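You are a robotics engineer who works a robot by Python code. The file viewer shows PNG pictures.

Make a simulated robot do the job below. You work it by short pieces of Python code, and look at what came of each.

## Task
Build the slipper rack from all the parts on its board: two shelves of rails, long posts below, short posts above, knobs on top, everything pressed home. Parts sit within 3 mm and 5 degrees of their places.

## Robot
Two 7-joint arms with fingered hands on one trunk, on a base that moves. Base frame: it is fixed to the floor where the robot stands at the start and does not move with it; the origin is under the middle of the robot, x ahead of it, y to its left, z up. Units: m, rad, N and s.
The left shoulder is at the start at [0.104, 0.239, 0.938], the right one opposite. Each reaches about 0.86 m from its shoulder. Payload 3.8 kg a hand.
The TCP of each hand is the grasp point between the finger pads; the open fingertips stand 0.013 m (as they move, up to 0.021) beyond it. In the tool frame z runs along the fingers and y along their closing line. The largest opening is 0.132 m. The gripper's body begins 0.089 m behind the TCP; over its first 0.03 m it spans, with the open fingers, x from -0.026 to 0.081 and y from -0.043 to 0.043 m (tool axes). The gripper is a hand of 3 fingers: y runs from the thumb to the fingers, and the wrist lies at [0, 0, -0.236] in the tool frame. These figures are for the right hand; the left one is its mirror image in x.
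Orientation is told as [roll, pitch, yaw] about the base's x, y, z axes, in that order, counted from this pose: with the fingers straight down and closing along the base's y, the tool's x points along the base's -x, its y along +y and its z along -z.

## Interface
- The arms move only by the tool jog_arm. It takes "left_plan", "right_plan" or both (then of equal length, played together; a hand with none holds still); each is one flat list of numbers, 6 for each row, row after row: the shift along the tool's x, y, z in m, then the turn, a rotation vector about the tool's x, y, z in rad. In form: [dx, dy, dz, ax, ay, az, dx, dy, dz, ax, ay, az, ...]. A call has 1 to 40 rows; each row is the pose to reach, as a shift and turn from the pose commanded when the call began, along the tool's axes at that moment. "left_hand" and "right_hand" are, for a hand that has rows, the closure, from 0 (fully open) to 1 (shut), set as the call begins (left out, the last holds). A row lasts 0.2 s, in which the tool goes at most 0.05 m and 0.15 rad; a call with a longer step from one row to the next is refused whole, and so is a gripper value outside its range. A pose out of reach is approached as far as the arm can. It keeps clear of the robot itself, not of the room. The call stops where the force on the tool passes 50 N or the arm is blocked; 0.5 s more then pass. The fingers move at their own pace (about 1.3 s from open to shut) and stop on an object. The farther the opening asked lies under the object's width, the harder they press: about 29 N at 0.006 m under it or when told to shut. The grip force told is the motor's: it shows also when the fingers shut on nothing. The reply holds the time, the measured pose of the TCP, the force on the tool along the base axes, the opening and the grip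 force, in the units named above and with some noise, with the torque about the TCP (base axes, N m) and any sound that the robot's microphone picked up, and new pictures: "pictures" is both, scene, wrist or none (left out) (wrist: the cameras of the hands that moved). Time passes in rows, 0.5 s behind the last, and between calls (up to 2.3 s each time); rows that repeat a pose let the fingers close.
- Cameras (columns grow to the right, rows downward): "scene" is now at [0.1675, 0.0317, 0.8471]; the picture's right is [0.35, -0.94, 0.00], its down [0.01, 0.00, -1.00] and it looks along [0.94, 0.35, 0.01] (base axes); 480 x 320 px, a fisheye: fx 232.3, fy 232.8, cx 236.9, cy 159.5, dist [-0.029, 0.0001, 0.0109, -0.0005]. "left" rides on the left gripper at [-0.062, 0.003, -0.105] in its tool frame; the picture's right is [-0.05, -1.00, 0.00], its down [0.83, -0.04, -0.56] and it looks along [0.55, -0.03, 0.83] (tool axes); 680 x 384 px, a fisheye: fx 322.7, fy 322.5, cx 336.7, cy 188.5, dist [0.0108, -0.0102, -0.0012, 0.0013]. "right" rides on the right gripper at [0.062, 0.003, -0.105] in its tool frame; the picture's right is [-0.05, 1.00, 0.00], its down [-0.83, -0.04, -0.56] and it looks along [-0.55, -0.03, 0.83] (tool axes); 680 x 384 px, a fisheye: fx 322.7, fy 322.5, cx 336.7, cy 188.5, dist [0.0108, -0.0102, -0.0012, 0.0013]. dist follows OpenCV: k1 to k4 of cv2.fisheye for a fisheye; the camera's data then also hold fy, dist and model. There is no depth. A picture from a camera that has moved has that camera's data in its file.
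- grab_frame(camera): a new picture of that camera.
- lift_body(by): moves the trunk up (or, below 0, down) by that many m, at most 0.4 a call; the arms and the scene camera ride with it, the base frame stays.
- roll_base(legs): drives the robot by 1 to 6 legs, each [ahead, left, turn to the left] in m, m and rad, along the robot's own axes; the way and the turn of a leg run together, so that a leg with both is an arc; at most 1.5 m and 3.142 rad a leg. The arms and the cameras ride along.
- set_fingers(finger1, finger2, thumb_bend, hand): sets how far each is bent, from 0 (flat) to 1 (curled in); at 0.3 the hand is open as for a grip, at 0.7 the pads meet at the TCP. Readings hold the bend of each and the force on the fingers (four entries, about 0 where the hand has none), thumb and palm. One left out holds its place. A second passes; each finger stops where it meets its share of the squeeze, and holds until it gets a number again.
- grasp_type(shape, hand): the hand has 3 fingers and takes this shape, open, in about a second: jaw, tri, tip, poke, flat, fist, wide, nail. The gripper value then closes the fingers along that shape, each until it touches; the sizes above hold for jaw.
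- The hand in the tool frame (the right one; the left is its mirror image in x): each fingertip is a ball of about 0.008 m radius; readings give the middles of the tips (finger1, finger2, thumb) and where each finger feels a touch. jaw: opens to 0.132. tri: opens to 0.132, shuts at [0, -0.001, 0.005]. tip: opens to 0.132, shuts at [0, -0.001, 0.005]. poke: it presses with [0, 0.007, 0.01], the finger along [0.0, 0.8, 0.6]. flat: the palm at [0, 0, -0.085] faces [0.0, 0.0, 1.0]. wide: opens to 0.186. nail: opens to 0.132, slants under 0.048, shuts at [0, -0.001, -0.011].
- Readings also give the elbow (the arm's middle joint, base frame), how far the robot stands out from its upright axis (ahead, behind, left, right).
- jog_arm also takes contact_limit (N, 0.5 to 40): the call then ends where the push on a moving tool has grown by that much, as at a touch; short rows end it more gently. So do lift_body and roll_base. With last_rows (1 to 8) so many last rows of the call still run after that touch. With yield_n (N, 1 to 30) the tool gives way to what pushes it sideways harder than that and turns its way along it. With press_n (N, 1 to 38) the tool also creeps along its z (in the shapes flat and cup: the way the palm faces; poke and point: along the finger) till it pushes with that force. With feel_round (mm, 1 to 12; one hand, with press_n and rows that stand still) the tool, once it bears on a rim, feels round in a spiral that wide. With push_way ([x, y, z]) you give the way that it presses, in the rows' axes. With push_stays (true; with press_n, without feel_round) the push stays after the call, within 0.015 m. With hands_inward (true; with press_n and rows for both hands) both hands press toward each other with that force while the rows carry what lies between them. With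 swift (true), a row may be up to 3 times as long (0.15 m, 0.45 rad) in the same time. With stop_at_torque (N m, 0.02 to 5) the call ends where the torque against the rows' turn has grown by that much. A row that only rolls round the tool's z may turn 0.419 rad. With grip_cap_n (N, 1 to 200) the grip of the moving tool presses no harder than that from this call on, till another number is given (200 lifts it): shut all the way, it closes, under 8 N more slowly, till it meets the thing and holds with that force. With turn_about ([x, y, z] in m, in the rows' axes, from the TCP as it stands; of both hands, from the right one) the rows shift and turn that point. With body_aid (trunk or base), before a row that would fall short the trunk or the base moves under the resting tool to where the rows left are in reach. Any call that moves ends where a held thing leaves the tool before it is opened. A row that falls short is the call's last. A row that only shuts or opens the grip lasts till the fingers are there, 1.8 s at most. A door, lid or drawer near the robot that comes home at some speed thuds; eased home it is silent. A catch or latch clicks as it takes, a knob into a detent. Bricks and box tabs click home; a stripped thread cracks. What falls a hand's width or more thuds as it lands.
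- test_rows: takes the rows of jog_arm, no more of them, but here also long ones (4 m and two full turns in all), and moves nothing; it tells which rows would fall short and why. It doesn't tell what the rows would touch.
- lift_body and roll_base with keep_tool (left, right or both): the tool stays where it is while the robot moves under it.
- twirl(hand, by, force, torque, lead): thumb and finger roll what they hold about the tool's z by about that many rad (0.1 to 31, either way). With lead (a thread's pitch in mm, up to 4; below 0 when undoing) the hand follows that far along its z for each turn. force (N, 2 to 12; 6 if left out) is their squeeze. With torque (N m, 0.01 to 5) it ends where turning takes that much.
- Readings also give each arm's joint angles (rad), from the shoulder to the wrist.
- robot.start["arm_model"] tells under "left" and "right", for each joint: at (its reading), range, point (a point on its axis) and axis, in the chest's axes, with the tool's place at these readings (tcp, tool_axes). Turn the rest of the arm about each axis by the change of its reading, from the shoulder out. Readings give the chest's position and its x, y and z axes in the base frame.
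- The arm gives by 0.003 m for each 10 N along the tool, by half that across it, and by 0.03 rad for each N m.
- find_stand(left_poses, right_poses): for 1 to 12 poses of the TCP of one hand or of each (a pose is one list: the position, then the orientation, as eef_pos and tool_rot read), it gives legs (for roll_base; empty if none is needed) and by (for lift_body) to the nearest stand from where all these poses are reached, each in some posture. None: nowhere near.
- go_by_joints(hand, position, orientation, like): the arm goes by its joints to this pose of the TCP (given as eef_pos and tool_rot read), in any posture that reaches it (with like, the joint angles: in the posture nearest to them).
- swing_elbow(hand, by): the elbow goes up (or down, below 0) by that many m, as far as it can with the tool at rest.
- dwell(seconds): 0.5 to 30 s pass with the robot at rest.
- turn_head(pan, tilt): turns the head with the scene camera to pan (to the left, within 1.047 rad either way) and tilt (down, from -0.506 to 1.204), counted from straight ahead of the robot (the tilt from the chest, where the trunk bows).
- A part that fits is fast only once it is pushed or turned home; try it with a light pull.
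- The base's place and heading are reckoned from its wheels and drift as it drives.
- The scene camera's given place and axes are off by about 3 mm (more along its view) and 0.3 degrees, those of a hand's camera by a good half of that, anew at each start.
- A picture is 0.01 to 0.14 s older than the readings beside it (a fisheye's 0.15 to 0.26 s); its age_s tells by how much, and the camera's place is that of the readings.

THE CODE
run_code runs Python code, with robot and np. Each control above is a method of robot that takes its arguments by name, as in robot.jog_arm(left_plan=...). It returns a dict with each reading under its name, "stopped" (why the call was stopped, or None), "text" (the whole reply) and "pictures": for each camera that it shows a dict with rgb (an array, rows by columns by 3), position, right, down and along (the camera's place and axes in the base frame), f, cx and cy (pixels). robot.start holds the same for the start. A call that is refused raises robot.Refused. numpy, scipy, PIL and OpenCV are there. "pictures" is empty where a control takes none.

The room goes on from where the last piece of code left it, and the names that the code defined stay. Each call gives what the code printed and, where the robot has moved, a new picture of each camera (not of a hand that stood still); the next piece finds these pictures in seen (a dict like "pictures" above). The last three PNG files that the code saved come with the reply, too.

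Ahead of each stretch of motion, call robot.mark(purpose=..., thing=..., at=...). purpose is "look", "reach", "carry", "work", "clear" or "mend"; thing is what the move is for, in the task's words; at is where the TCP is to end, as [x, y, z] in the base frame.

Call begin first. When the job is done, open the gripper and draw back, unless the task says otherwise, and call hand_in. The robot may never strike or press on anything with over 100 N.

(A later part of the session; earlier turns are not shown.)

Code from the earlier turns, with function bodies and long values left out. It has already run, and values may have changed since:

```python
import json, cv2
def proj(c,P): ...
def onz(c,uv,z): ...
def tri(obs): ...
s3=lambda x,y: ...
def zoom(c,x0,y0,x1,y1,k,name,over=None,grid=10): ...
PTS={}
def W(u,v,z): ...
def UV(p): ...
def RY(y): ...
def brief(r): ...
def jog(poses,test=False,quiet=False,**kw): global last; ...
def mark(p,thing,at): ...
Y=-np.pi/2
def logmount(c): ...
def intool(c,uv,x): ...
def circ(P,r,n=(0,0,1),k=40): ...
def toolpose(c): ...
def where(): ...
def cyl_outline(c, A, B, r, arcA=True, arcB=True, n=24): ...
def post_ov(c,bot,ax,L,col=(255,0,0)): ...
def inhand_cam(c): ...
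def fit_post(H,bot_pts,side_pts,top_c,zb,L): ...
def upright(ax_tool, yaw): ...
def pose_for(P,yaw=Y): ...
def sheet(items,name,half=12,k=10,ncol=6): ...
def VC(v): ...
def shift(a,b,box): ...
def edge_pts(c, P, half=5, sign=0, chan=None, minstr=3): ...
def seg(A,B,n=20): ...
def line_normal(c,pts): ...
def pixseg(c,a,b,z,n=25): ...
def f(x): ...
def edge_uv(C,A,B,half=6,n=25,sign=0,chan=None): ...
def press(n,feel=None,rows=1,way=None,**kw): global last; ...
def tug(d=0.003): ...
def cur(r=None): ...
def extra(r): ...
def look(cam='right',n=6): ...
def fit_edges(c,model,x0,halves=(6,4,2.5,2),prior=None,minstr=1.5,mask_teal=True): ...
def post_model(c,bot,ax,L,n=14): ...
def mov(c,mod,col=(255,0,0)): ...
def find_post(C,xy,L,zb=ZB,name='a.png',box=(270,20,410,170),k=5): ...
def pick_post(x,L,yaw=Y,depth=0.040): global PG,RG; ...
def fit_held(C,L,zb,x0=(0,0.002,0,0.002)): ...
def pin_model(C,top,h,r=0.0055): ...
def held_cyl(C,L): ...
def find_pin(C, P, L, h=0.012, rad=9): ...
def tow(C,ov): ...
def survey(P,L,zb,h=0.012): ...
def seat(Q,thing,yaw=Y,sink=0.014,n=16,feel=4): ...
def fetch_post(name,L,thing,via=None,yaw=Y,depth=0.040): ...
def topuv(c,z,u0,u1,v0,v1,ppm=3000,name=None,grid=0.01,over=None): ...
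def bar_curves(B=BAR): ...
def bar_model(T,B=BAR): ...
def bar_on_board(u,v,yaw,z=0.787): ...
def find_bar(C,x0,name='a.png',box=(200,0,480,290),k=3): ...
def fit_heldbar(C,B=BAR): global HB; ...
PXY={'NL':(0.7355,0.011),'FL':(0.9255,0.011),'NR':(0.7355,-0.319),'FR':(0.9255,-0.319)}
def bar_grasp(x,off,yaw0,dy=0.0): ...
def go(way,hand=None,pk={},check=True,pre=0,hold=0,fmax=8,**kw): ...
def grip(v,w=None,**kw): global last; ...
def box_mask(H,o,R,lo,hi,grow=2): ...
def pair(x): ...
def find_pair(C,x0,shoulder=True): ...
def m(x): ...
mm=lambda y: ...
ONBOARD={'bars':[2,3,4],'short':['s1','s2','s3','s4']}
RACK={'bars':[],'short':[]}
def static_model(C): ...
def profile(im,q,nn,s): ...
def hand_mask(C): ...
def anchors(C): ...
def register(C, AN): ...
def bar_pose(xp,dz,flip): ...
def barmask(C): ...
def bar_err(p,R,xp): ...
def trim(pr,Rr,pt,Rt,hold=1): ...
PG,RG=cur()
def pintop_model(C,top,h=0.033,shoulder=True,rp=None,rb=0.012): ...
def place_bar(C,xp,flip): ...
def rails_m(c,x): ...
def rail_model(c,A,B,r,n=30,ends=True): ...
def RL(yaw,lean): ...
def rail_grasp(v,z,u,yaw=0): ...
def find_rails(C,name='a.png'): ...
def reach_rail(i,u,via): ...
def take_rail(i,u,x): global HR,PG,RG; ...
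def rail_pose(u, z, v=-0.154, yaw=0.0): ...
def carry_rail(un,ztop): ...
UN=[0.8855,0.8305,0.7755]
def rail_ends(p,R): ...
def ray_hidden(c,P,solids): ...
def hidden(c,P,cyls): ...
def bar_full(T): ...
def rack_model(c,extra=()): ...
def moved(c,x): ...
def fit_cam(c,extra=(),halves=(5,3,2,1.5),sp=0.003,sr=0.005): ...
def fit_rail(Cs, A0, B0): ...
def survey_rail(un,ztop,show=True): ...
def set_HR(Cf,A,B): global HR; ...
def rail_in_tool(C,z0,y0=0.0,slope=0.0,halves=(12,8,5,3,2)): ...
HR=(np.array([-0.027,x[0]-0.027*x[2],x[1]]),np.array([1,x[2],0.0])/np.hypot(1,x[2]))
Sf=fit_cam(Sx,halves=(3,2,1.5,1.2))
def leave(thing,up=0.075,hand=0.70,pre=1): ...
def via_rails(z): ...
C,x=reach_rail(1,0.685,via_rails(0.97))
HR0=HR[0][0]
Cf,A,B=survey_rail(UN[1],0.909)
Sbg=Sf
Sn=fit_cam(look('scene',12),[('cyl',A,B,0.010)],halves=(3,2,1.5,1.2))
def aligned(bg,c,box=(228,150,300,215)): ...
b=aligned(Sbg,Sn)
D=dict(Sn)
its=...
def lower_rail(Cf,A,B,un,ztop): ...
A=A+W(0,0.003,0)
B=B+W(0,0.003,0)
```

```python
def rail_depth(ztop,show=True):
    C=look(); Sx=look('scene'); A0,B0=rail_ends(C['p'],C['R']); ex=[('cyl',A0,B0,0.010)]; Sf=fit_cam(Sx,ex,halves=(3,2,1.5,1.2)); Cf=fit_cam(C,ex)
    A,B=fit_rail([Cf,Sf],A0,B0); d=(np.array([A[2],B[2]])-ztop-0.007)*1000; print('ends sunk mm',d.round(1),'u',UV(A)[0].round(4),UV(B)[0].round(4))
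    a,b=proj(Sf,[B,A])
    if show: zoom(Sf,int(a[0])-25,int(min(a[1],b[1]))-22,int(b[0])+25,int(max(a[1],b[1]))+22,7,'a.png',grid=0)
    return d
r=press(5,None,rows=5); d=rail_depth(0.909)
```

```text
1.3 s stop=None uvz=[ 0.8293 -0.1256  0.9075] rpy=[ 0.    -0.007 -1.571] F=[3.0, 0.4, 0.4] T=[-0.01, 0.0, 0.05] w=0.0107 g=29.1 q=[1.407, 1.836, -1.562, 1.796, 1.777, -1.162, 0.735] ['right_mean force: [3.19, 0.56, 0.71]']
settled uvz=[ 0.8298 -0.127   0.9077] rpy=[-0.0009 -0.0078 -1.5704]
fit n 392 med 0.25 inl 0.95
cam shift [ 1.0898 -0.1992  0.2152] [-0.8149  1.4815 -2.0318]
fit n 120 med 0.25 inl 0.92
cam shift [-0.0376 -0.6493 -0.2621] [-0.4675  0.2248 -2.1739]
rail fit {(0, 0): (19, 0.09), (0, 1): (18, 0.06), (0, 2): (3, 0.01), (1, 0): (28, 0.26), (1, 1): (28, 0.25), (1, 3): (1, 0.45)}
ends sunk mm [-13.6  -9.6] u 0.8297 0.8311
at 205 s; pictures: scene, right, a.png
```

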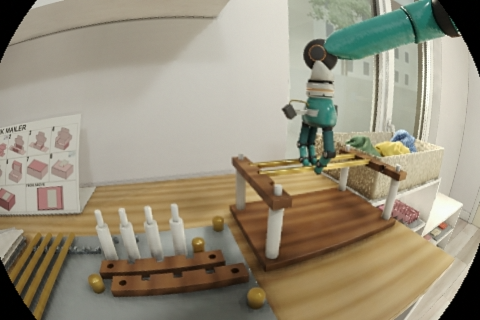

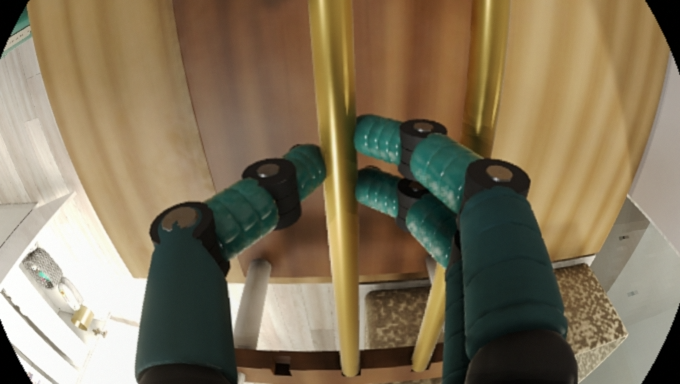

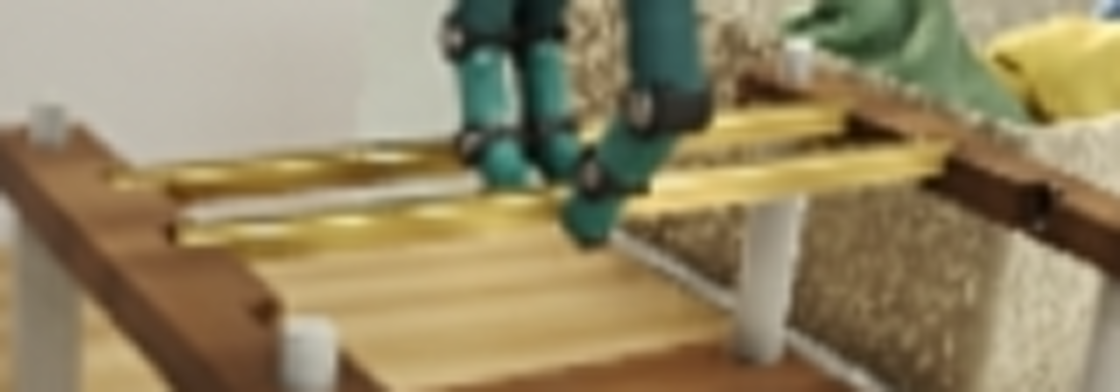

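```python
r=press(5,None,rows=4); d=rail_depth(0.909,False); assert d.max()<-10
RACK['rails'].append((UN[1],0.904))
leave('rail',0.04,hand=0.80)
def end_sheet(Sn,A,B,name='c.png'):
    ov=[]
    for dv,col in((-0.0025,(0,255,255)),(0,(255,0,0)),(0.0025,(0,0,255))): ov+=[(circ(B+W(0,dv,0),0.0066,W(0,1,0)),col),(circ(A+W(0,dv,0),0.0066,W(0,1,0)),col)]
    sheet([('',Sn,proj(Sn,B)[0],ov),('',Sn,proj(Sn,B)[0],[]),('',Sn,proj(Sn,A)[0],ov),('',Sn,proj(Sn,A)[0],[])],name,8,20,4)
def survey_rail(un,ztop,show=True):
    C=look(); Sx=look('scene',12); A,B=rail_ends(C['p'],C['R']); ex=[('cyl',A,B,0.010)]; print('dead reckoning v',((UV(A+B)/2)[1]+0.154)*1000)
    Cf=fit_cam(C,ex,sp=0.002,sr=0.003); Sf=fit_cam(Sx,ex,halves=(3,2,1.5,1.2)); A,B=fit_rail([Cf,Sf],*rail_ends(Cf['p'],Cf['R']))
    print('right end vs pocket mm',((UV(A)-[un,-0.3135,ztop+.007])*1000).round(1),'left end',((UV(B)-[un,0.0055,ztop+.007])*1000).round(1))
    if show: end_sheet(Sf,A,B)
    return Cf,A,B
C,x=reach_rail(2,0.705,via_rails(0.97)); assert np.abs(x[:2]).max()<0.004
zoom(fit_cam(look('scene')),230,135,400,215,6,'b.png',grid=0)
take_rail(2,0.705,x)
carry_rail(UN[2],0.909)
Cf,A,B=survey_rail(UN[2],0.909)
```

```text
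1.0 s stop=None uvz=[ 0.8293 -0.1257  0.907 ] rpy=[ 0.001 -0.005 -1.57 ] F=[2.6, 1.2, 4.4] T=[-0.01, -0.02, 0.0] w=0.0107 g=29.2 q=[1.405, 1.836, -1.562, 1.796, 1.777, -1.157, 0.733] ['right_mean force: [3.07, 0.64, 3.5]']
settled uvz=[ 0.8298 -0.127   0.9072] rpy=[ 0.0006 -0.0064 -1.5699]
fit n 389 med 0.27 inl 0.94
cam shift [ 1.5164 -0.1629  0.2143] [-1.4194  2.1096 -2.5552]
fit n 119 med 0.27 inl 0.92
cam shift [-0.0456 -0.6926 -0.9981] [-0.4872  0.6693 -2.257 ]
rail fit {(0, 0): (19, 0.15), (0, 1): (18, 0.13), (0, 2): (3, -0.02), (1, 0): (29, 0.07), (1, 1): (30, 0.14)}
ends sunk mm [-13.4 -10.7] u 0.8298 0.831
test: 4 every row is in reach
stop=None uvz=[ 0.825  -0.1275  0.9449] rpy=[-0.001 -0.009 -1.57 ] F=[-0.1, 0.6, 0.4] T=[-0.03, 0.01, 0.0] w=0.0269 g=0.1 q=[1.449, 1.881, -1.504, 1.812, 1.806, -1.262, 0.723] []
test: 23 every row is in reach
stop=None uvz=[0.7081 0.4188 0.8164] rpy=[ 0.303 -0.004 -0.002] F=[0.1, -0.3, -0.4] T=[0.0, -0.01, -0.01] w=0.0216 g=0.1 q=[1.524, 0.56, -1.45, 1.389, 1.412, -1.014, 0.112] ['right_mean force: [-0.17, 0.1, -0.08]']
fit n 164 med 0.2 inl 0.96
rails dv,dz,yaw [ 0.667  -0.3244  0.0383]
fit n 477 med 0.31 inl 0.88
cam shift [ 1.0796 -0.0833  2.3262] [ 0.5983  5.0963 -1.3383]
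test: 5 every row is in reach
stop=None uvz=[0.7063 0.4243 0.7884] rpy=[ 0.303 -0.006 -0.002] F=[0.3, -0.8, 2.7] T=[-0.06, -0.01, 0.03] w=0.0222 g=0.0 q=[1.484, 0.506, -1.463, 1.318, 1.382, -0.981, 0.093] []
fit n 167 med 0.2 inl 0.95
rails dv,dz,yaw [ 1.5329 -2.1961  0.9742]
rail in tool before closing [-4.6209  1.0532  7.477 ]
stop=None uvz=[0.7062 0.4245 0.7858] rpy=[ 0.303 -0.004 -0.002] F=[0.6, -0.3, -0.8] T=[-0.02, 0.02, -0.01] w=0.0103 g=28.7 q=[1.48, 0.504, -1.464, 1.318, 1.381, -0.977, 0.094] [[0.0122, 0.0125, 0.0051], [-0.0123, 0.0137, 0.005], [0.0004, -0.0106, 0.0029]] [14.0, 13.3, 0.0, 0.0, 27.5, 0.1] ['right_mean force: [0.16, -0.07, 0.7]']
test: 27 every row is in reach
stop=None uvz=[ 0.7771 -0.1501  0.9292] rpy=[-0.004 -0.005 -1.569] F=[-0.5, -0.3, -0.3] T=[0.04, 0.0, 0.01] w=0.0106 g=28.7 q=[1.384, 2.03, -1.522, 1.998, 1.785, -1.166, 0.742] ['right_mean force: [-0.32, 0.29, -0.28]']
dead reckoning v -0.7693208559191589
fit n 107 med 0.25 inl 0.92
cam shift [ 0.1571 -0.1766 -1.359 ] [-2.7514  3.8801  4.7204]
fit n 357 med 0.25 inl 0.9
cam shift [ 1.8174  0.0004 -0.2894] [-1.1569  1.4285 -3.8497]
rail fit {(0, 0): (20, -0.01), (0, 1): (25, 0.1), (0, 2): (8, -0.5), (1, 0): (21, 0.45), (1, 1): (32, -0.02), (1, 2): (8, 0.13), (1, 3): (9, -0.12)}
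right end vs pocket mm [ 4.9 -1.9  9.9] left end [ 0.7 -2.  10.8]
at 221 s; pictures: scene, right, a.png, b.png, c.png
```

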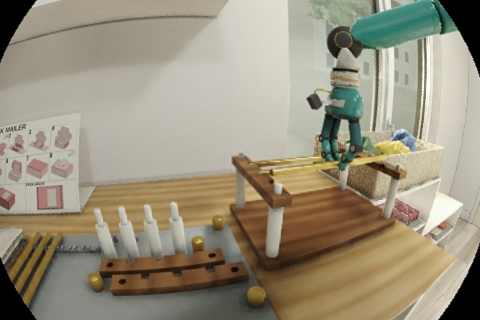

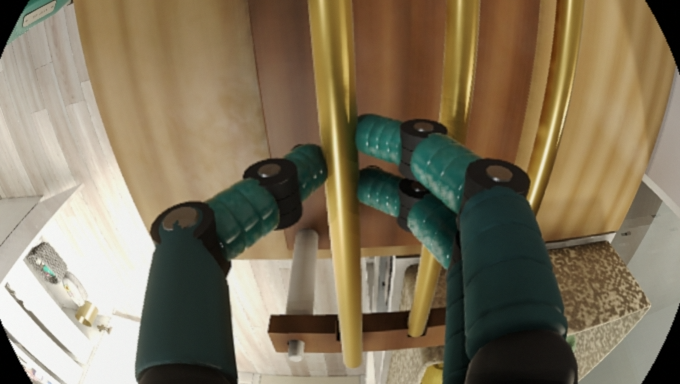

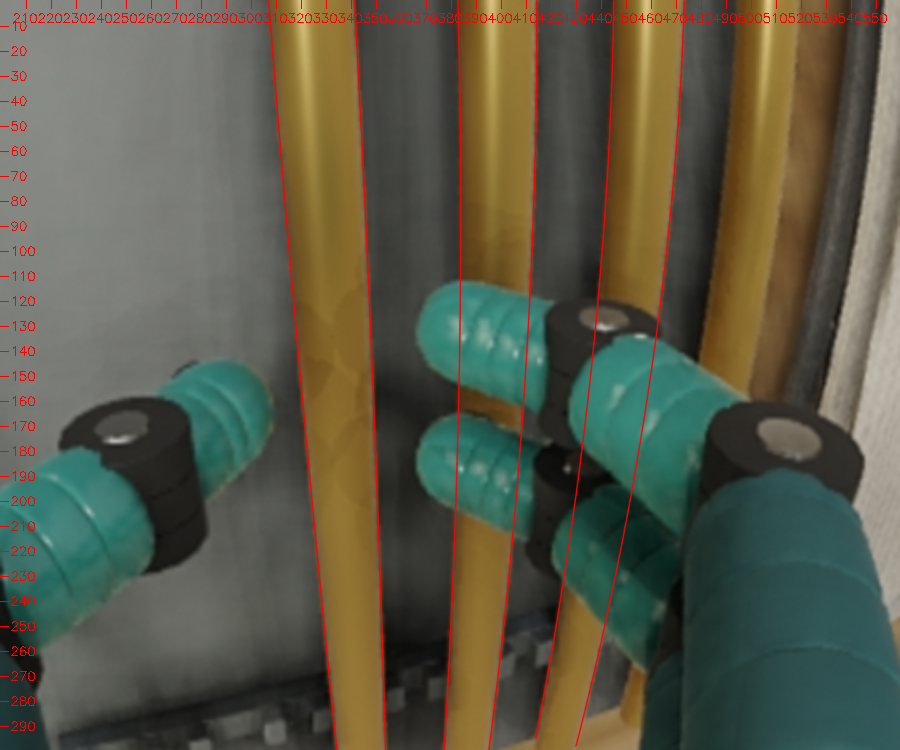

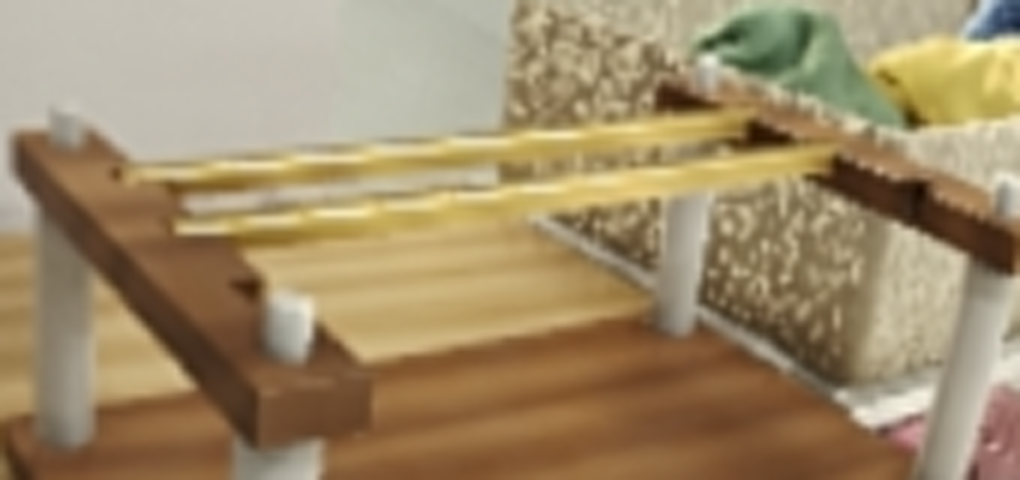

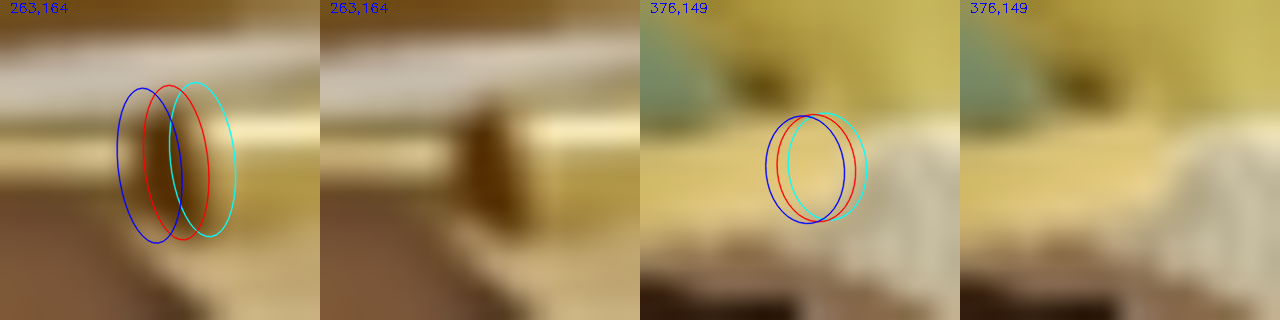

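```python
def trim_rail(Cf,A,B,un,ztop,dz=0.003):
    set_HR(Cf,A,B); pt,Rt=rail_pose(un,ztop+0.007+dz); trim(Cf['p'],Cf['R'],pt,Rt,hold=2)
trim_rail(Cf,A+W(0,.0008,0),B+W(0,.0008,0),UN[2],0.909)
Cf,A,B=survey_rail(UN[2],0.909)
```

```text
HR (array([-0.0046,  0.0016,  0.0021]), array([ 0.9999, -0.0062, -0.0105]))
stop=None uvz=[ 0.7748 -0.148   0.9224] rpy=[ 0.006 -0.007 -1.579] F=[-0.6, -0.3, -1.2] T=[-0.01, 0.01, -0.04] w=0.0102 g=28.8 q=[1.37, 2.028, -1.529, 2.018, 1.763, -1.138, 0.775] ['right_mean force: [0.0, 0.01, -0.89]']
dead reckoning v 1.3175343562367159
fit n 106 med 0.27 inl 0.88
cam shift [ 1.3155 -0.3798 -2.3857] [-3.1147  9.2845  0.3515]
fit n 354 med 0.27 inl 0.94
cam shift [ 1.6198 -0.2001 -0.1572] [-0.8836  1.9638 -2.8462]
rail fit {(0, 0): (20, 0.11), (0, 1): (25, 0.09), (0, 2): (9, 0.05), (1, 0): (22, -0.18), (1, 1): (35, -0.02), (1, 2): (4, 0.9), (1, 3): (5, 0.17)}
right end vs pocket mm [-0.2 -2.4  2.2] left end [ 0.7 -2.4  2.6]
at 222 s; pictures: scene, right, c.png
```

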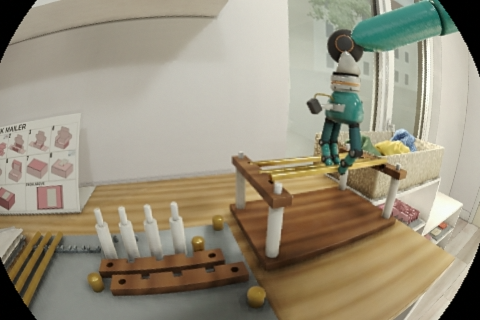

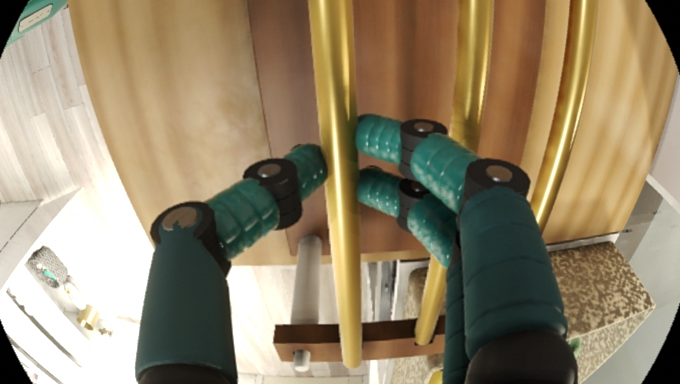

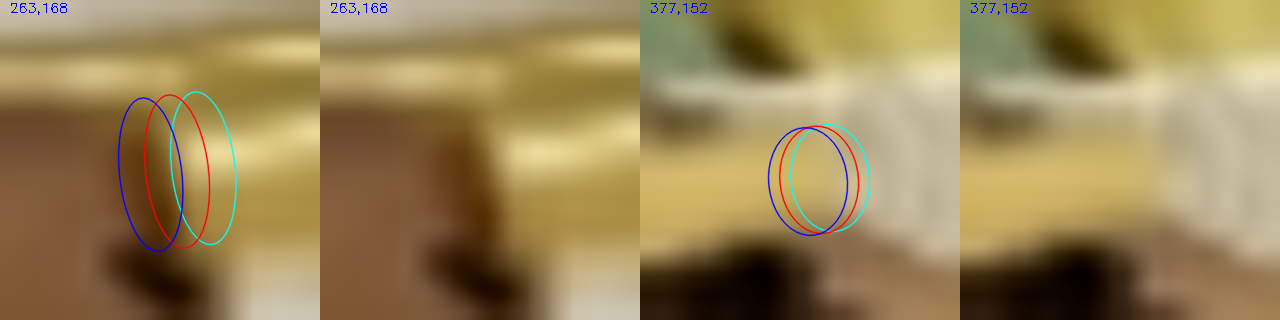

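```python
set_HR(Cf,A+W(0,.0024,0),B+W(0,.0024,0))
mark('work','rail',cur()[0]-[0,0,0.0145])
r=press(5,None,rows=9); d=rail_depth(0.909)
```

```text
HR (array([-0.0052,  0.0015,  0.0022]), array([ 0.9999, -0.0047, -0.0111]))
2.2 s stop=None uvz=[ 0.7731 -0.1485  0.9075] rpy=[ 0.008 -0.005 -1.58 ] F=[-0.9, -0.5, 3.4] T=[0.01, 0.01, 0.02] w=0.0105 g=29.0 q=[1.344, 2.009, -1.548, 2.014, 1.744, -1.093, 0.784] ['right_mean force: [0.17, -0.09, -0.13]']
settled uvz=[ 0.7739 -0.1484  0.9078] rpy=[ 0.0054 -0.0059 -1.5782]
fit n 337 med 0.26 inl 0.92
cam shift [ 0.0498 -0.2461  0.0501] [-0.5194  0.7125 -1.1608]
fit n 92 med 0.24 inl 0.9
cam shift [ 0.2461 -1.8583 -1.9125] [0.7937 4.9915 0.7944]
rail fit {(0, 0): (18, 0.11), (0, 1): (19, 0.11), (0, 2): (3, 0.07), (1, 0): (25, 0.37), (1, 1): (24, 0.29), (1, 3): (1, 0.81)}
ends sunk mm [-13.1 -11.1] u 0.7748 0.7754
at 224 s; pictures: scene, right, a.png
```

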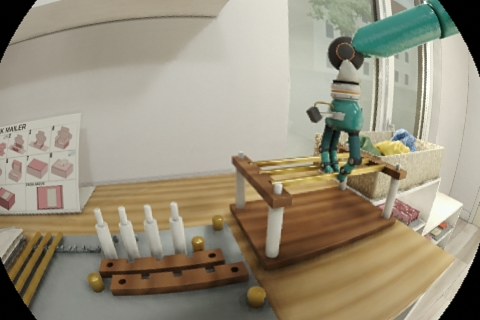

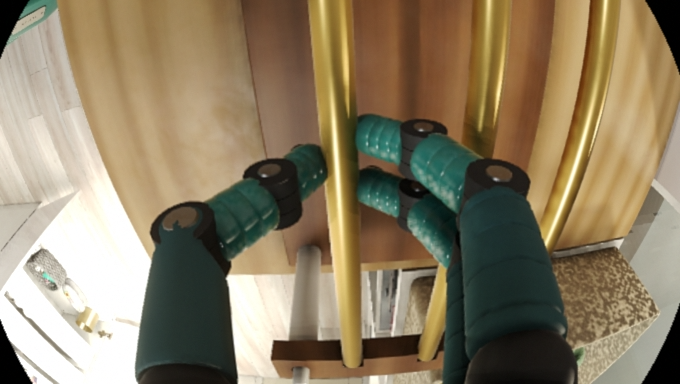

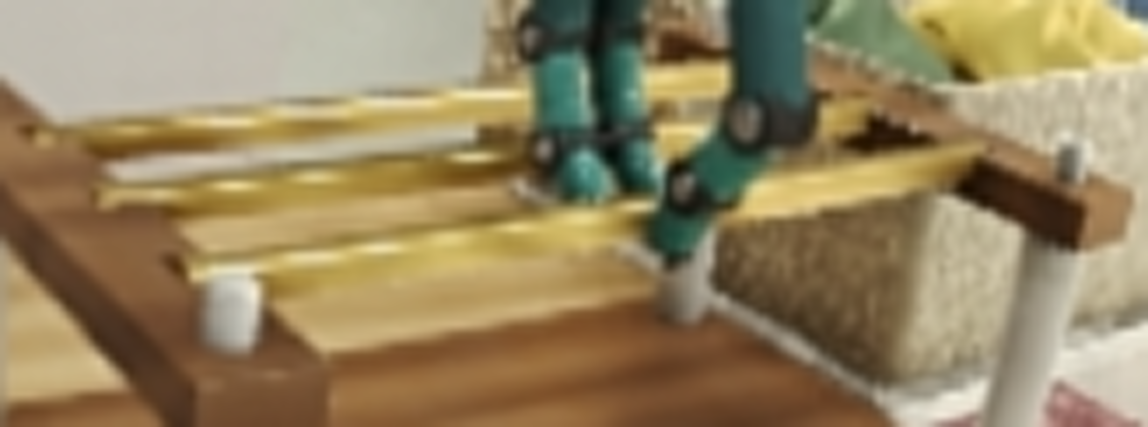

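```python
P,e=tri([(VC('S0'),s3(858,184)),(VC('S1'),s3(787,12)),(VC('S2'),s3(650,54))]); print('shelf back right',UV(P),e)
print('front right',UV(onz(VC('S0'),[s3(855,105)],P[2])[0]))
print('front edge',[UV(onz(VC('S0'),[s3(*q)],P[2])[0]) for q in((600,133),(450,165))], 'S2',[UV(onz(VC('S2'),[s3(*q)],P[2])[0]) for q in((70,25),(190,0))])
RACK['rails'].append((UN[2],0.904))
ZB=0.768; LS=0.113; RP=0.0057
def post_model(c,bot,ax,L,n=14):
    ax=np.array(ax)/np.linalg.norm(ax); sh=bot+ax*(L-0.0325); top=bot+ax*L
    cv_=[(q,0,None) for q in cyl_outline(c,bot,sh,0.012,n=n)+cyl_outline(c,sh+ax*0.004,top-ax*0.002,RP,n=8)+[circ(bot,0.012,ax,40),circ(sh,0.012,ax,40)]]
    return cv_,[(bot,sh,0.012),(sh,top,RP)]
def fetch_post(name,L,thing,via=None,yaw=Y,depth=0.042):
    hov=np.r_[PTS[name][:2],ZB+L+0.031]-0.002*RY(yaw)[:,1]
    mark('reach',thing,hov-[0,0,0.073])
    go((via or [])+[(hov+W(0,-0.015,0.03),RY(yaw),0.02),(hov,RY(yaw))],hand=0.72,hold=2,pk=dict(acc=0.012,vend=0.007))
    C=look(); x=find_post(C,PTS[name][:2],L,name=None)
    if np.linalg.norm(x-PTS[name][:2])>0.006: raise RuntimeError('post not where expected')
    pick_post((x+PTS[name][:2])/2,L,yaw,depth); ONBOARD['short'].remove(name)
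def pick_post(x,L,yaw=Y,depth=0.042):
    global PG,RG
    Rg=RY(yaw); g=np.r_[x,ZB+L-depth]-0.002*Rg[:,1]
    go([(g+[0,0,0.045],Rg,0.015),(g,Rg)],pk=dict(vl=0.025,acc=0.008),hold=1)
    C=look(); x2=find_post(C,x,L,name=None); p,R=cur(); off=R.T@(np.r_[x2,p[2]]-p)-[0,0.002,0]; print('offset in tool mm',off*1000)
    if np.abs(off).max()>0.006: raise RuntimeError('large offset')
    if np.abs(off[:2]).max()>0.0025: jog([(p+R@off*0.8,R)])
    grip(1.0,(0.010,0.022)); PG,RG=cur()
def carry_short(k,via):
    pin=W(*PXY[k],0.924); zb=PG[2]-ZB; ph=pin+W(-0.026,0,0.010+zb)
    mark('carry','short post',pin+[0,0,zb])
    go([(PG+[0,0,0.10],RG,0.05)]+via+[(ph+W(0,0.035,0.016),RY(Y),0.03),(ph,RY(Y))],pre=1,hold=2,pk=dict(acc=0.01,vend=0.007))
    return survey(pin,LS,zb,h=0.014)
leave('rail',0.04,hand=0.80)
fetch_post('s1',LS,'short post',via=[(W(0.78,0.05,0.965),RY(Y),0.05)])
Q,C=carry_short('FR',[(W(0.80,0.12,1.025),RY(Y),0.05)])
```

```text
shelf back right [1.227  0.0065 1.3285] [array([ 0.6, -0.1]), array([-0.6,  0.4]), array([-0.1, -0.3])]
front right [0.9722 0.0042 1.3285]
front edge [array([0.9785, 0.3514, 1.3285]), array([0.9811, 0.6023, 1.3285])] S2 [array([0.9557, 0.5527, 1.3285]), array([0.9722, 0.4402, 1.3285])]
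test: 4 every row is in reach
stop=None uvz=[ 0.774  -0.1479  0.9454] rpy=[ 0.004 -0.007 -1.578] F=[-0.3, 0.3, -0.4] T=[-0.02, 0.01, 0.03] w=0.0268 g=0.0 q=[1.384, 2.059, -1.475, 2.023, 1.798, -1.203, 0.761] []
test: 15 every row is in reach
stop=None uvz=[0.7959 0.1744 0.9117] rpy=[ 0.001  0.003 -1.58 ] F=[0.3, 0.0, -0.3] T=[0.02, 0.01, 0.03] w=0.0355 g=0.0 q=[1.559, 1.154, -1.389, 1.733, 1.623, -1.381, 1.426] ['right_mean force: [0.38, 0.04, -0.01]']
fit n 84 med 0.28 inl 0.9
post [0.7979 0.1738] shift from guess [2.0911 1.631 ]
test: 7 every row is in reach
stop=None uvz=[0.7941 0.1718 0.8407] rpy=[ 0.     0.003 -1.57 ] F=[-0.6, 0.5, -0.3] T=[0.0, 0.01, 0.01] w=0.0355 g=0.1 q=[1.461, 1.093, -1.45, 1.689, 1.527, -1.258, 1.424] []
fit n 87 med 0.41 inl 0.71
post [0.7983 0.1733] shift from guess [1.4977 0.294 ]
offset in tool mm [ 0.9679  2.2599 -0.0033]
stop=None uvz=[0.7942 0.1718 0.8408] rpy=[ 0.     0.003 -1.57 ] F=[-0.4, 0.1, 0.4] T=[0.0, 0.0, -0.01] w=0.0137 g=20.3 q=[1.461, 1.094, -1.45, 1.689, 1.527, -1.258, 1.424] [[0.012, 0.0161, 0.0054], [-0.0122, 0.0155, 0.0045], [-0.0002, -0.0145, 0.0046]] [10.2, 9.2, 0.0, 0.0, 19.3, 0.0] ['right_mean force: [0.08, -0.2, 0.1]']
test: 24 every row is in reach
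stop=None uvz=[ 0.9009 -0.3169  1.008 ] rpy=[ 0.    -0.002 -1.569] F=[-0.1, -0.9, -0.9] T=[-0.03, -0.02, 0.02] w=0.0137 g=19.9 q=[1.292, 1.838, -1.351, 1.025, 1.948, -1.491, -0.002] ['right_mean force: [-0.5, -0.02, 0.01]']
fit n 75 med 0.28 inl 0.87
held [0.1711 2.254  0.688  4.5231] 0.07228905881326575
fit n 31 med 0.37 inl 0.87
pin [ 0.9252 -0.3193  0.924 ] shift [-0.3263 -0.2697]
at 238 s; pictures: scene, right, a.png
```

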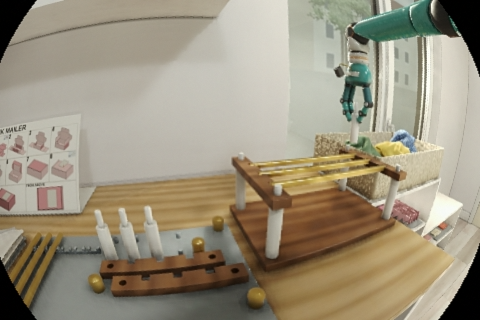

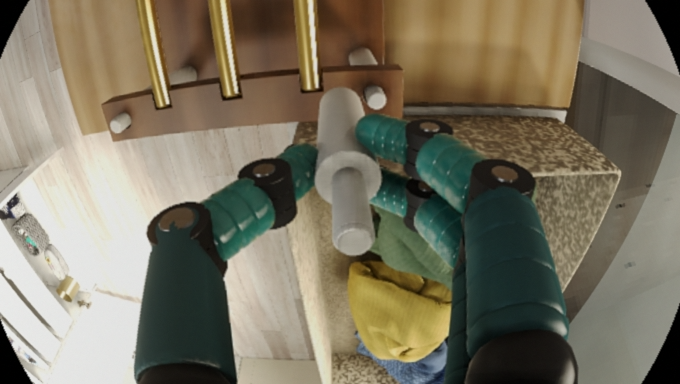

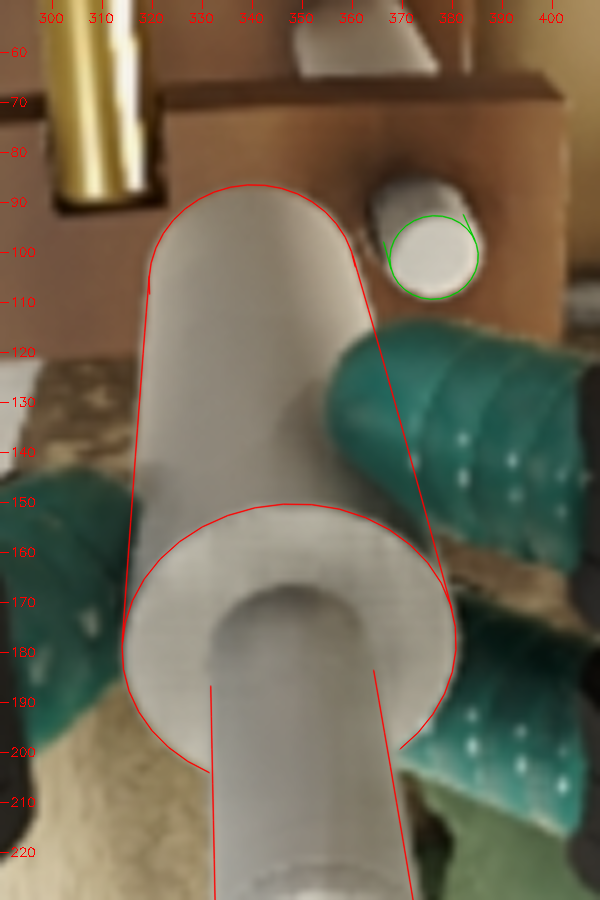

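```python
def tug(d=0.004):
    p,R=cur(); r=jog([(p+[0,0,d*0.6],R),(p+[0,0,d],R),(p+[0,0,d],R),(p+[0,0,d],R)]); print('rose',round(cur()[0][2]-p[2],4)); return r
def finish_short(k,Q):
    assert seat(Q,'short post'); r=tug(0.004); assert r['right_mean force'][2]<-1.5
    RACK['short'].append(k); leave('short post',0.067)
finish_short('FR',Q)
fetch_post('s2',LS,'short post',via=[(W(0.83,-0.15,1.04),RY(Y),0.05),(W(0.80,0.08,1.0),RY(Y),0.05)])
Q,C=carry_short('FL',[(W(0.82,0.15,1.02),RY(Y),0.05)])
```

```text
test: 4 every row is in reach
stop=None uvz=[ 0.9217 -0.3199  1.    ] rpy=[ 0.022  0.006 -1.57 ] F=[-0.6, -0.3, 0.6] T=[-0.03, 0.03, 0.03] w=0.0134 g=20.1 q=[1.288, 1.759, -1.344, 0.888, 1.944, -1.484, -0.059] []
bottom off mm [ 1.2237 -0.2128  3.6455]
3.1 s stop=stopped in row 1 (right hand): it sank and bears again, or is held from two sides; the commanded pose is now the measured one uvz=[ 0.9214 -0.3195  0.9795] rpy=[ 0.032  0.004 -1.572] F=[0.6, 0.6, 2.2] T=[0.03, -0.02, 0.01] w=0.0143 g=29.2 q=[1.232, 1.763, -1.347, 0.922, 1.977, -1.417, -0.051] ['right_mean force: [-0.52, 0.36, 4.06]', 'the right tool went since the first touch: [-0.0002, 0.0002, -0.0012]', 'heard: snap']
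settled uvz=[ 0.9216 -0.3198  0.9805] rpy=[ 0.03    0.0046 -1.5721]
bottom now [ 0.9261 -0.3193  0.9083]
stop=None uvz=[ 0.9214 -0.3198  0.98  ] rpy=[ 0.03   0.006 -1.57 ] F=[-0.9, 2.9, -4.9] T=[0.01, 0.02, 0.0] w=0.0143 g=28.5 q=[1.232, 1.763, -1.346, 0.923, 1.977, -1.421, -0.052] ['right_mean force: [-1.61, 1.74, -4.72]']
rose 0.0005
test: 5 every row is in reach
stop=None uvz=[ 0.9219 -0.3199  1.0492] rpy=[ 0.031  0.004 -1.572] F=[0.6, 0.0, -0.1] T=[-0.01, 0.0, -0.02] w=0.04 g=0.1 q=[1.368, 1.766, -1.257, 0.841, 1.845, -1.618, -0.063] []
test: 21 every row is in reach
stop=None uvz=[0.7951 0.2226 0.9083] rpy=[-0.002  0.001 -1.573] F=[0.0, 0.1, 0.1] T=[-0.03, 0.0, 0.0] w=0.035 g=0.0 q=[1.52, 0.997, -1.281, 1.606, 1.566, -1.47, 1.443] ['right_mean force: [-0.12, -0.15, 0.12]']
fit n 86 med 0.32 inl 0.8
post [0.7971 0.2212] shift from guess [1.2926 1.9882]
test: 7 every row is in reach
stop=None uvz=[0.7942 0.2175 0.8392] rpy=[-0.002 -0.001 -1.573] F=[-0.2, 0.5, 0.1] T=[0.02, 0.01, -0.02] w=0.035 g=0.0 q=[1.426, 0.948, -1.346, 1.566, 1.482, -1.349, 1.436] []
fit n 70 med 0.49 inl 0.76
post [0.7978 0.2209] shift from guess [1.3518 0.711 ]
offset in tool mm [ 4.015   1.3071 -0.0086]
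stop=None uvz=[0.7965 0.2215 0.8409] rpy=[-0.002  0.001 -1.573] F=[-0.4, 0.0, -0.2] T=[0.01, 0.0, 0.03] w=0.035 g=0.1 q=[1.431, 0.939, -1.344, 1.552, 1.484, -1.353, 1.431] []
stop=None uvz=[0.7966 0.2215 0.8408] rpy=[-0.002  0.001 -1.573] F=[1.7, 0.6, -0.4] T=[-0.02, -0.01, -0.02] w=0.0141 g=23.8 q=[1.431, 0.939, -1.344, 1.553, 1.484, -1.351, 1.431] [[0.0119, 0.0132, 0.0053], [-0.0122, 0.0157, 0.005], [-0.0005, -0.0136, 0.0031]] [10.6, 11.1, 0.0, 0.0, 20.8, 0.1] ['right_mean force: [-0.05, -0.32, 0.12]']
test: 17 every row is in reach
stop=None uvz=[0.8982 0.0142 1.0089] rpy=[ 0.005 -0.005 -1.563] F=[0.0, 0.8, 0.6] T=[-0.02, 0.0, -0.03] w=0.0141 g=28.8 q=[1.513, 1.45, -1.196, 1.471, 1.723, -1.6, 0.876] ['right_mean force: [0.3, -0.01, -0.39]']
fit n 63 med 0.25 inl 0.86
held [-0.7204  0.5269 -2.3538  6.128 ] 0.07289684000882701
fit n 30 med 0.35 inl 0.77
pin [0.9267 0.0109 0.924 ] shift [ 1.2497 -0.1113]
at 258 s; pictures: scene, right, a.png
```

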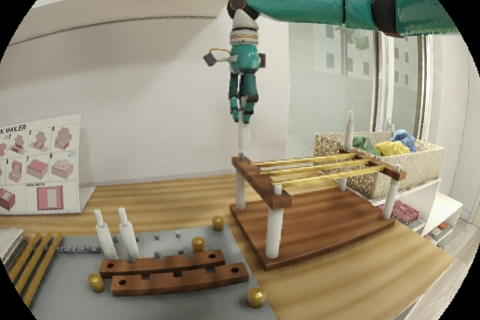

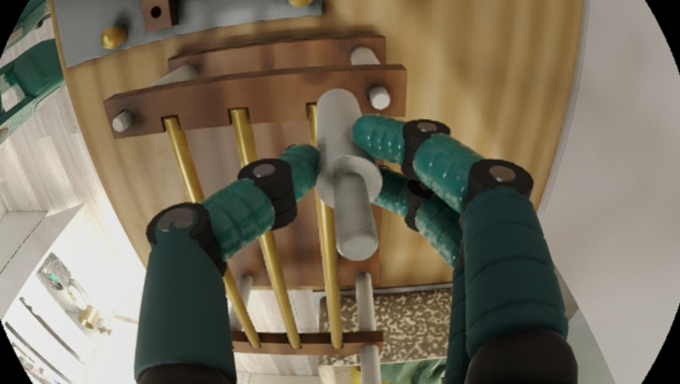

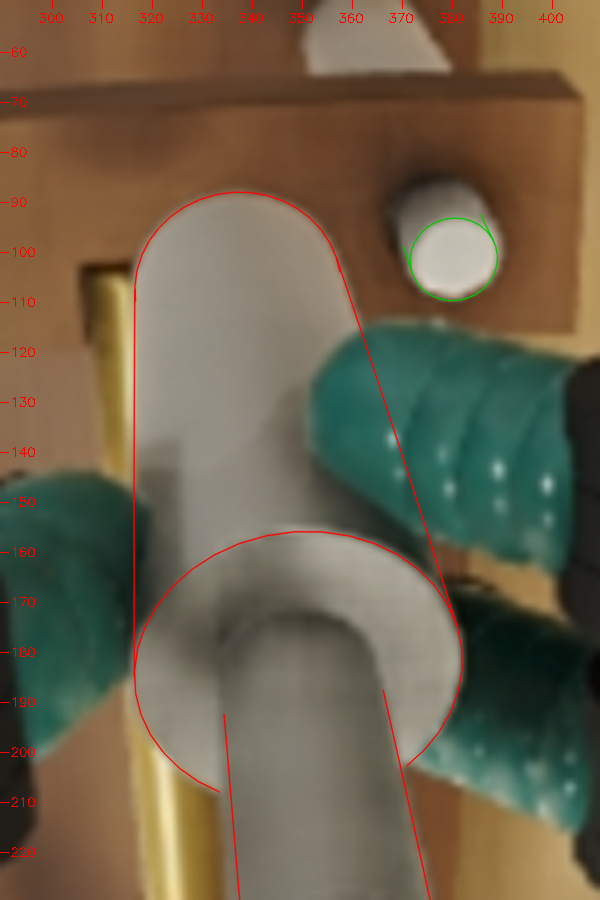

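```python
finish_short('FL',Q)
fetch_post('s3',LS,'short post',via=[(W(0.87,0.09,1.04),RY(Y),0.04)])
Q,C=carry_short('NR',[(W(0.785,0.15,1.025),RY(Y),0.05)])
```

```text
test: 5 every row is in reach
stop=None uvz=[0.9217 0.0106 0.9972] rpy=[ 0.05  -0.011 -1.574] F=[-0.2, 0.7, -0.7] T=[0.0, 0.02, 0.01] w=0.0142 g=28.8 q=[1.497, 1.415, -1.201, 1.407, 1.669, -1.559, 0.85] []
bottom off mm [-0.6815 -1.8032  0.8711]
2.6 s stop=stopped in row 1 (right hand): it sank and bears again, or is held from two sides; the commanded pose is now the measured one uvz=[0.9234 0.013  0.9799] rpy=[ 0.057 -0.012 -1.574] F=[-1.4, 0.8, 2.2] T=[0.01, 0.02, -0.02] w=0.0149 g=29.1 q=[1.464, 1.408, -1.201, 1.419, 1.651, -1.522, 0.86] ['right_mean force: [0.19, 0.29, 3.56]', 'the right tool went since the first touch: [0.0003, 0.0005, -0.0009]', 'heard: snap']
settled uvz=[0.9234 0.0121 0.9802] rpy=[ 0.0555 -0.0123 -1.5733]
bottom now [0.9279 0.0105 0.9075]
stop=None uvz=[0.9235 0.0128 0.9804] rpy=[ 0.055 -0.012 -1.574] F=[-0.5, 0.3, -5.8] T=[0.03, 0.03, 0.0] w=0.0146 g=29.3 q=[1.464, 1.41, -1.201, 1.419, 1.651, -1.524, 0.86] ['right_mean force: [-1.0, 0.5, -4.91]']
rose 0.0005
test: 5 every row is in reach
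stop=None uvz=[0.9241 0.0117 1.0509] rpy=[ 0.058 -0.013 -1.576] F=[0.5, -0.5, 0.1] T=[0.01, 0.0, 0.03] w=0.0402 g=0.1 q=[1.576, 1.41, -1.148, 1.358, 1.667, -1.684, 0.833] []
test: 15 every row is in reach
stop=None uvz=[0.7929 0.2651 0.9121] rpy=[ 0.     0.001 -1.575] F=[-0.5, -0.3, -0.8] T=[-0.01, 0.01, 0.05] w=0.0368 g=0.2 q=[1.552, 0.862, -1.274, 1.48, 1.55, -1.496, 1.454] ['right_mean force: [0.11, 0.28, -0.28]']
fit n 88 med 0.26 inl 0.89
post [0.798  0.2663] shift from guess [2.1899 0.0875]
test: 7 every row is in reach
stop=None uvz=[0.7944 0.2687 0.8373] rpy=[ 0.     0.    -1.574] F=[0.0, -0.2, 0.3] T=[0.0, 0.02, 0.0] w=0.0368 g=0.0 q=[1.445, 0.794, -1.311, 1.408, 1.457, -1.393, 1.429] []
fit n 72 med 0.6 inl 0.69
post [0.7964 0.2673] shift from guess [-0.4464  1.0354]
offset in tool mm [-0.1231  0.4149 -0.002 ]
stop=None uvz=[0.7946 0.2686 0.8375] rpy=[ 0.     0.001 -1.575] F=[0.2, 0.0, -0.5] T=[0.0, -0.04, 0.0] w=0.0174 g=10.1 q=[1.445, 0.794, -1.309, 1.41, 1.457, -1.393, 1.429] [[0.0118, 0.0136, 0.0051], [-0.0118, 0.0172, 0.0049], [0.0, -0.0187, 0.004]] [0.9, 0.1, 0.1, 0.1, 0.8, 0.1] ['right_mean force: [0.18, -0.08, 0.2]']
test: 25 every row is in reach
stop=None uvz=[ 0.7127 -0.32    1.004 ] rpy=[ 0.    -0.004 -1.566] F=[0.3, -0.2, 0.8] T=[-0.02, -0.01, 0.0] w=0.0155 g=20.9 q=[1.351, 2.456, -1.576, 1.869, 1.986, -1.26, 0.147] ['right_mean force: [0.07, 0.24, -0.54]']
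fit n 74 med 0.21 inl 0.92
held [-1.5184  1.2367 -0.3054  4.415 ] 0.07018760377065791
fit n 32 med 0.25 inl 0.94
pin [ 0.736  -0.3183  0.924 ] shift [0.4594 0.7297]
at 277 s; pictures: scene, right, a.png
```

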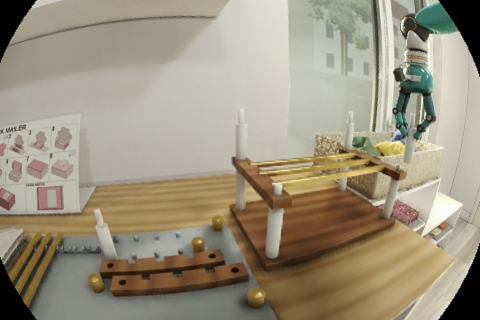

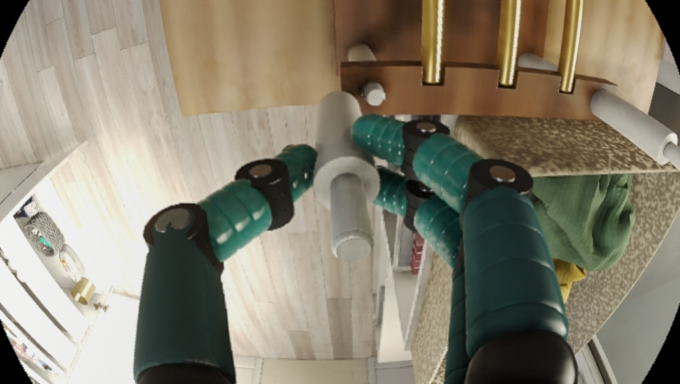

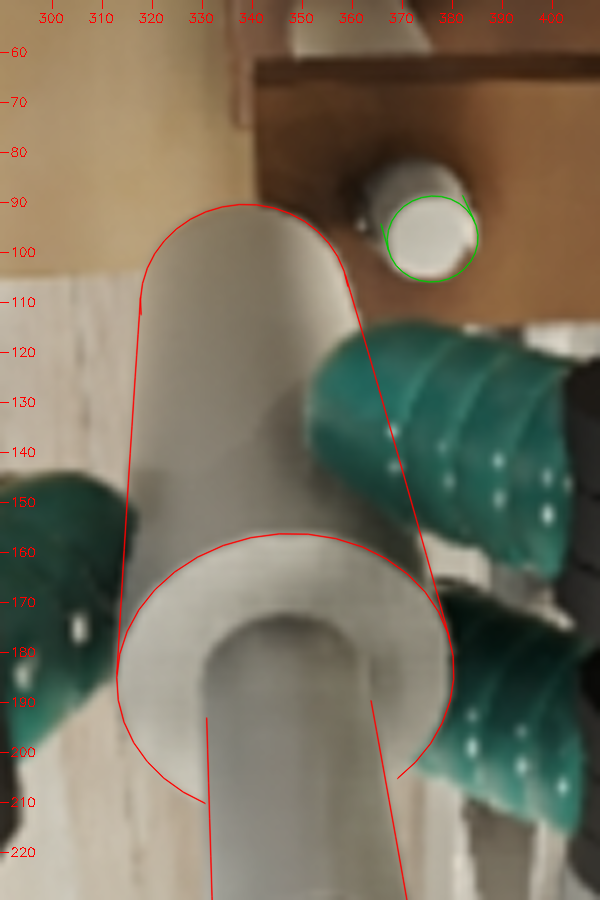

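```python
finish_short('NR',Q)
fetch_post('s4',LS,'short post',via=[(W(0.77,0.0,1.03),RY(Y),0.08)])
Q,C=carry_short('NL',[(W(0.77,0.19,1.02),RY(Y),0.05)])
```

```text
test: 4 every row is in reach
stop=None uvz=[ 0.7338 -0.3146  0.9963] rpy=[ 0.035  0.012 -1.571] F=[-0.1, 0.3, -0.6] T=[-0.03, 0.02, -0.01] w=0.0155 g=20.3 q=[1.36, 2.41, -1.595, 1.831, 1.991, -1.211, 0.15] []
bottom off mm [1.6583 1.522  3.2635]
3.1 s stop=stopped in row 1 (right hand): it sank and bears again, or is held from two sides; the commanded pose is now the measured one uvz=[ 0.7333 -0.3189  0.9782] rpy=[ 0.035  0.011 -1.571] F=[-1.2, 0.0, 2.7] T=[-0.01, 0.05, -0.02] w=0.0158 g=28.9 q=[1.346, 2.391, -1.639, 1.836, 1.984, -1.152, 0.152] ['right_mean force: [-0.42, -0.65, 3.79]', 'the right tool went since the first touch: [0.0001, -0.0017, -0.001]', 'heard: snap']
settled uvz=[ 0.733  -0.3189  0.9786] rpy=[ 0.0329  0.0113 -1.571 ]
bottom now [ 0.7365 -0.3197  0.9085]
stop=None uvz=[ 0.7333 -0.3175  0.9782] rpy=[ 0.033  0.013 -1.571] F=[-0.4, 0.0, -8.0] T=[0.02, 0.04, 0.01] w=0.0151 g=28.9 q=[1.346, 2.395, -1.635, 1.838, 1.986, -1.155, 0.15] ['right_mean force: [-0.68, -0.08, -6.86]']
rose -0.0002
test: 5 every row is in reach
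stop=None uvz=[ 0.7319 -0.3167  1.0478] rpy=[ 0.035  0.011 -1.573] F=[0.0, 0.1, -0.1] T=[-0.03, 0.0, -0.04] w=0.0409 g=0.0 q=[1.342, 2.45, -1.454, 1.796, 2.037, -1.353, 0.136] []
test: 23 every row is in reach
stop=None uvz=[0.7955 0.3146 0.9141] rpy=[ 0.     0.001 -1.573] F=[0.4, 0.1, 0.5] T=[0.01, 0.02, -0.03] w=0.0373 g=0.0 q=[1.567, 0.703, -1.218, 1.293, 1.503, -1.548, 1.419] ['right_mean force: [0.19, 0.35, -0.07]']
fit n 80 med 0.3 inl 0.9
post [0.7972 0.3146] shift from guess [1.3613 1.4342]
test: 8 every row is in reach
stop=None uvz=[0.7954 0.3142 0.8387] rpy=[ 0.     0.001 -1.573] F=[0.3, 0.3, -1.0] T=[0.0, 0.02, 0.01] w=0.0373 g=0.1 q=[1.477, 0.648, -1.278, 1.232, 1.438, -1.428, 1.395] []
fit n 81 med 0.38 inl 0.78
post [0.796  0.3152] shift from guess [-0.443   1.2992]
offset in tool mm [ 1.8363 -1.2233  0.0007]
stop=None uvz=[0.7956 0.314  0.839 ] rpy=[ 0.002  0.003 -1.573] F=[0.2, -1.4, -0.6] T=[0.04, -0.02, -0.02] w=0.0143 g=20.8 q=[1.477, 0.649, -1.276, 1.234, 1.438, -1.428, 1.395] [[0.0119, 0.0141, 0.0052], [-0.012, 0.0148, 0.0055], [-0.0003, -0.0149, 0.0038]] [9.7, 10.2, 0.1, 0.0, 19.5, 0.1] ['right_mean force: [0.08, 0.03, -0.16]']
test: 19 every row is in reach
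stop=None uvz=[0.7091 0.0111 1.0037] rpy=[ 0.001 -0.003 -1.57 ] F=[1.0, 0.5, 0.6] T=[-0.02, 0.01, -0.01] w=0.0147 g=28.8 q=[1.34, 1.77, -1.011, 2.269, 1.822, -1.485, 1.363] ['right_mean force: [-0.13, 0.1, -0.56]']
fit n 73 med 0.27 inl 0.86
held [ 0.4854  0.3885 -0.311   5.1709] 0.07099275894254975
fit n 18 med 0.18 inl 0.89
pin [0.7351 0.0118 0.924 ] shift [-0.3763  0.7965]
at 297 s; pictures: scene, right, a.png
```

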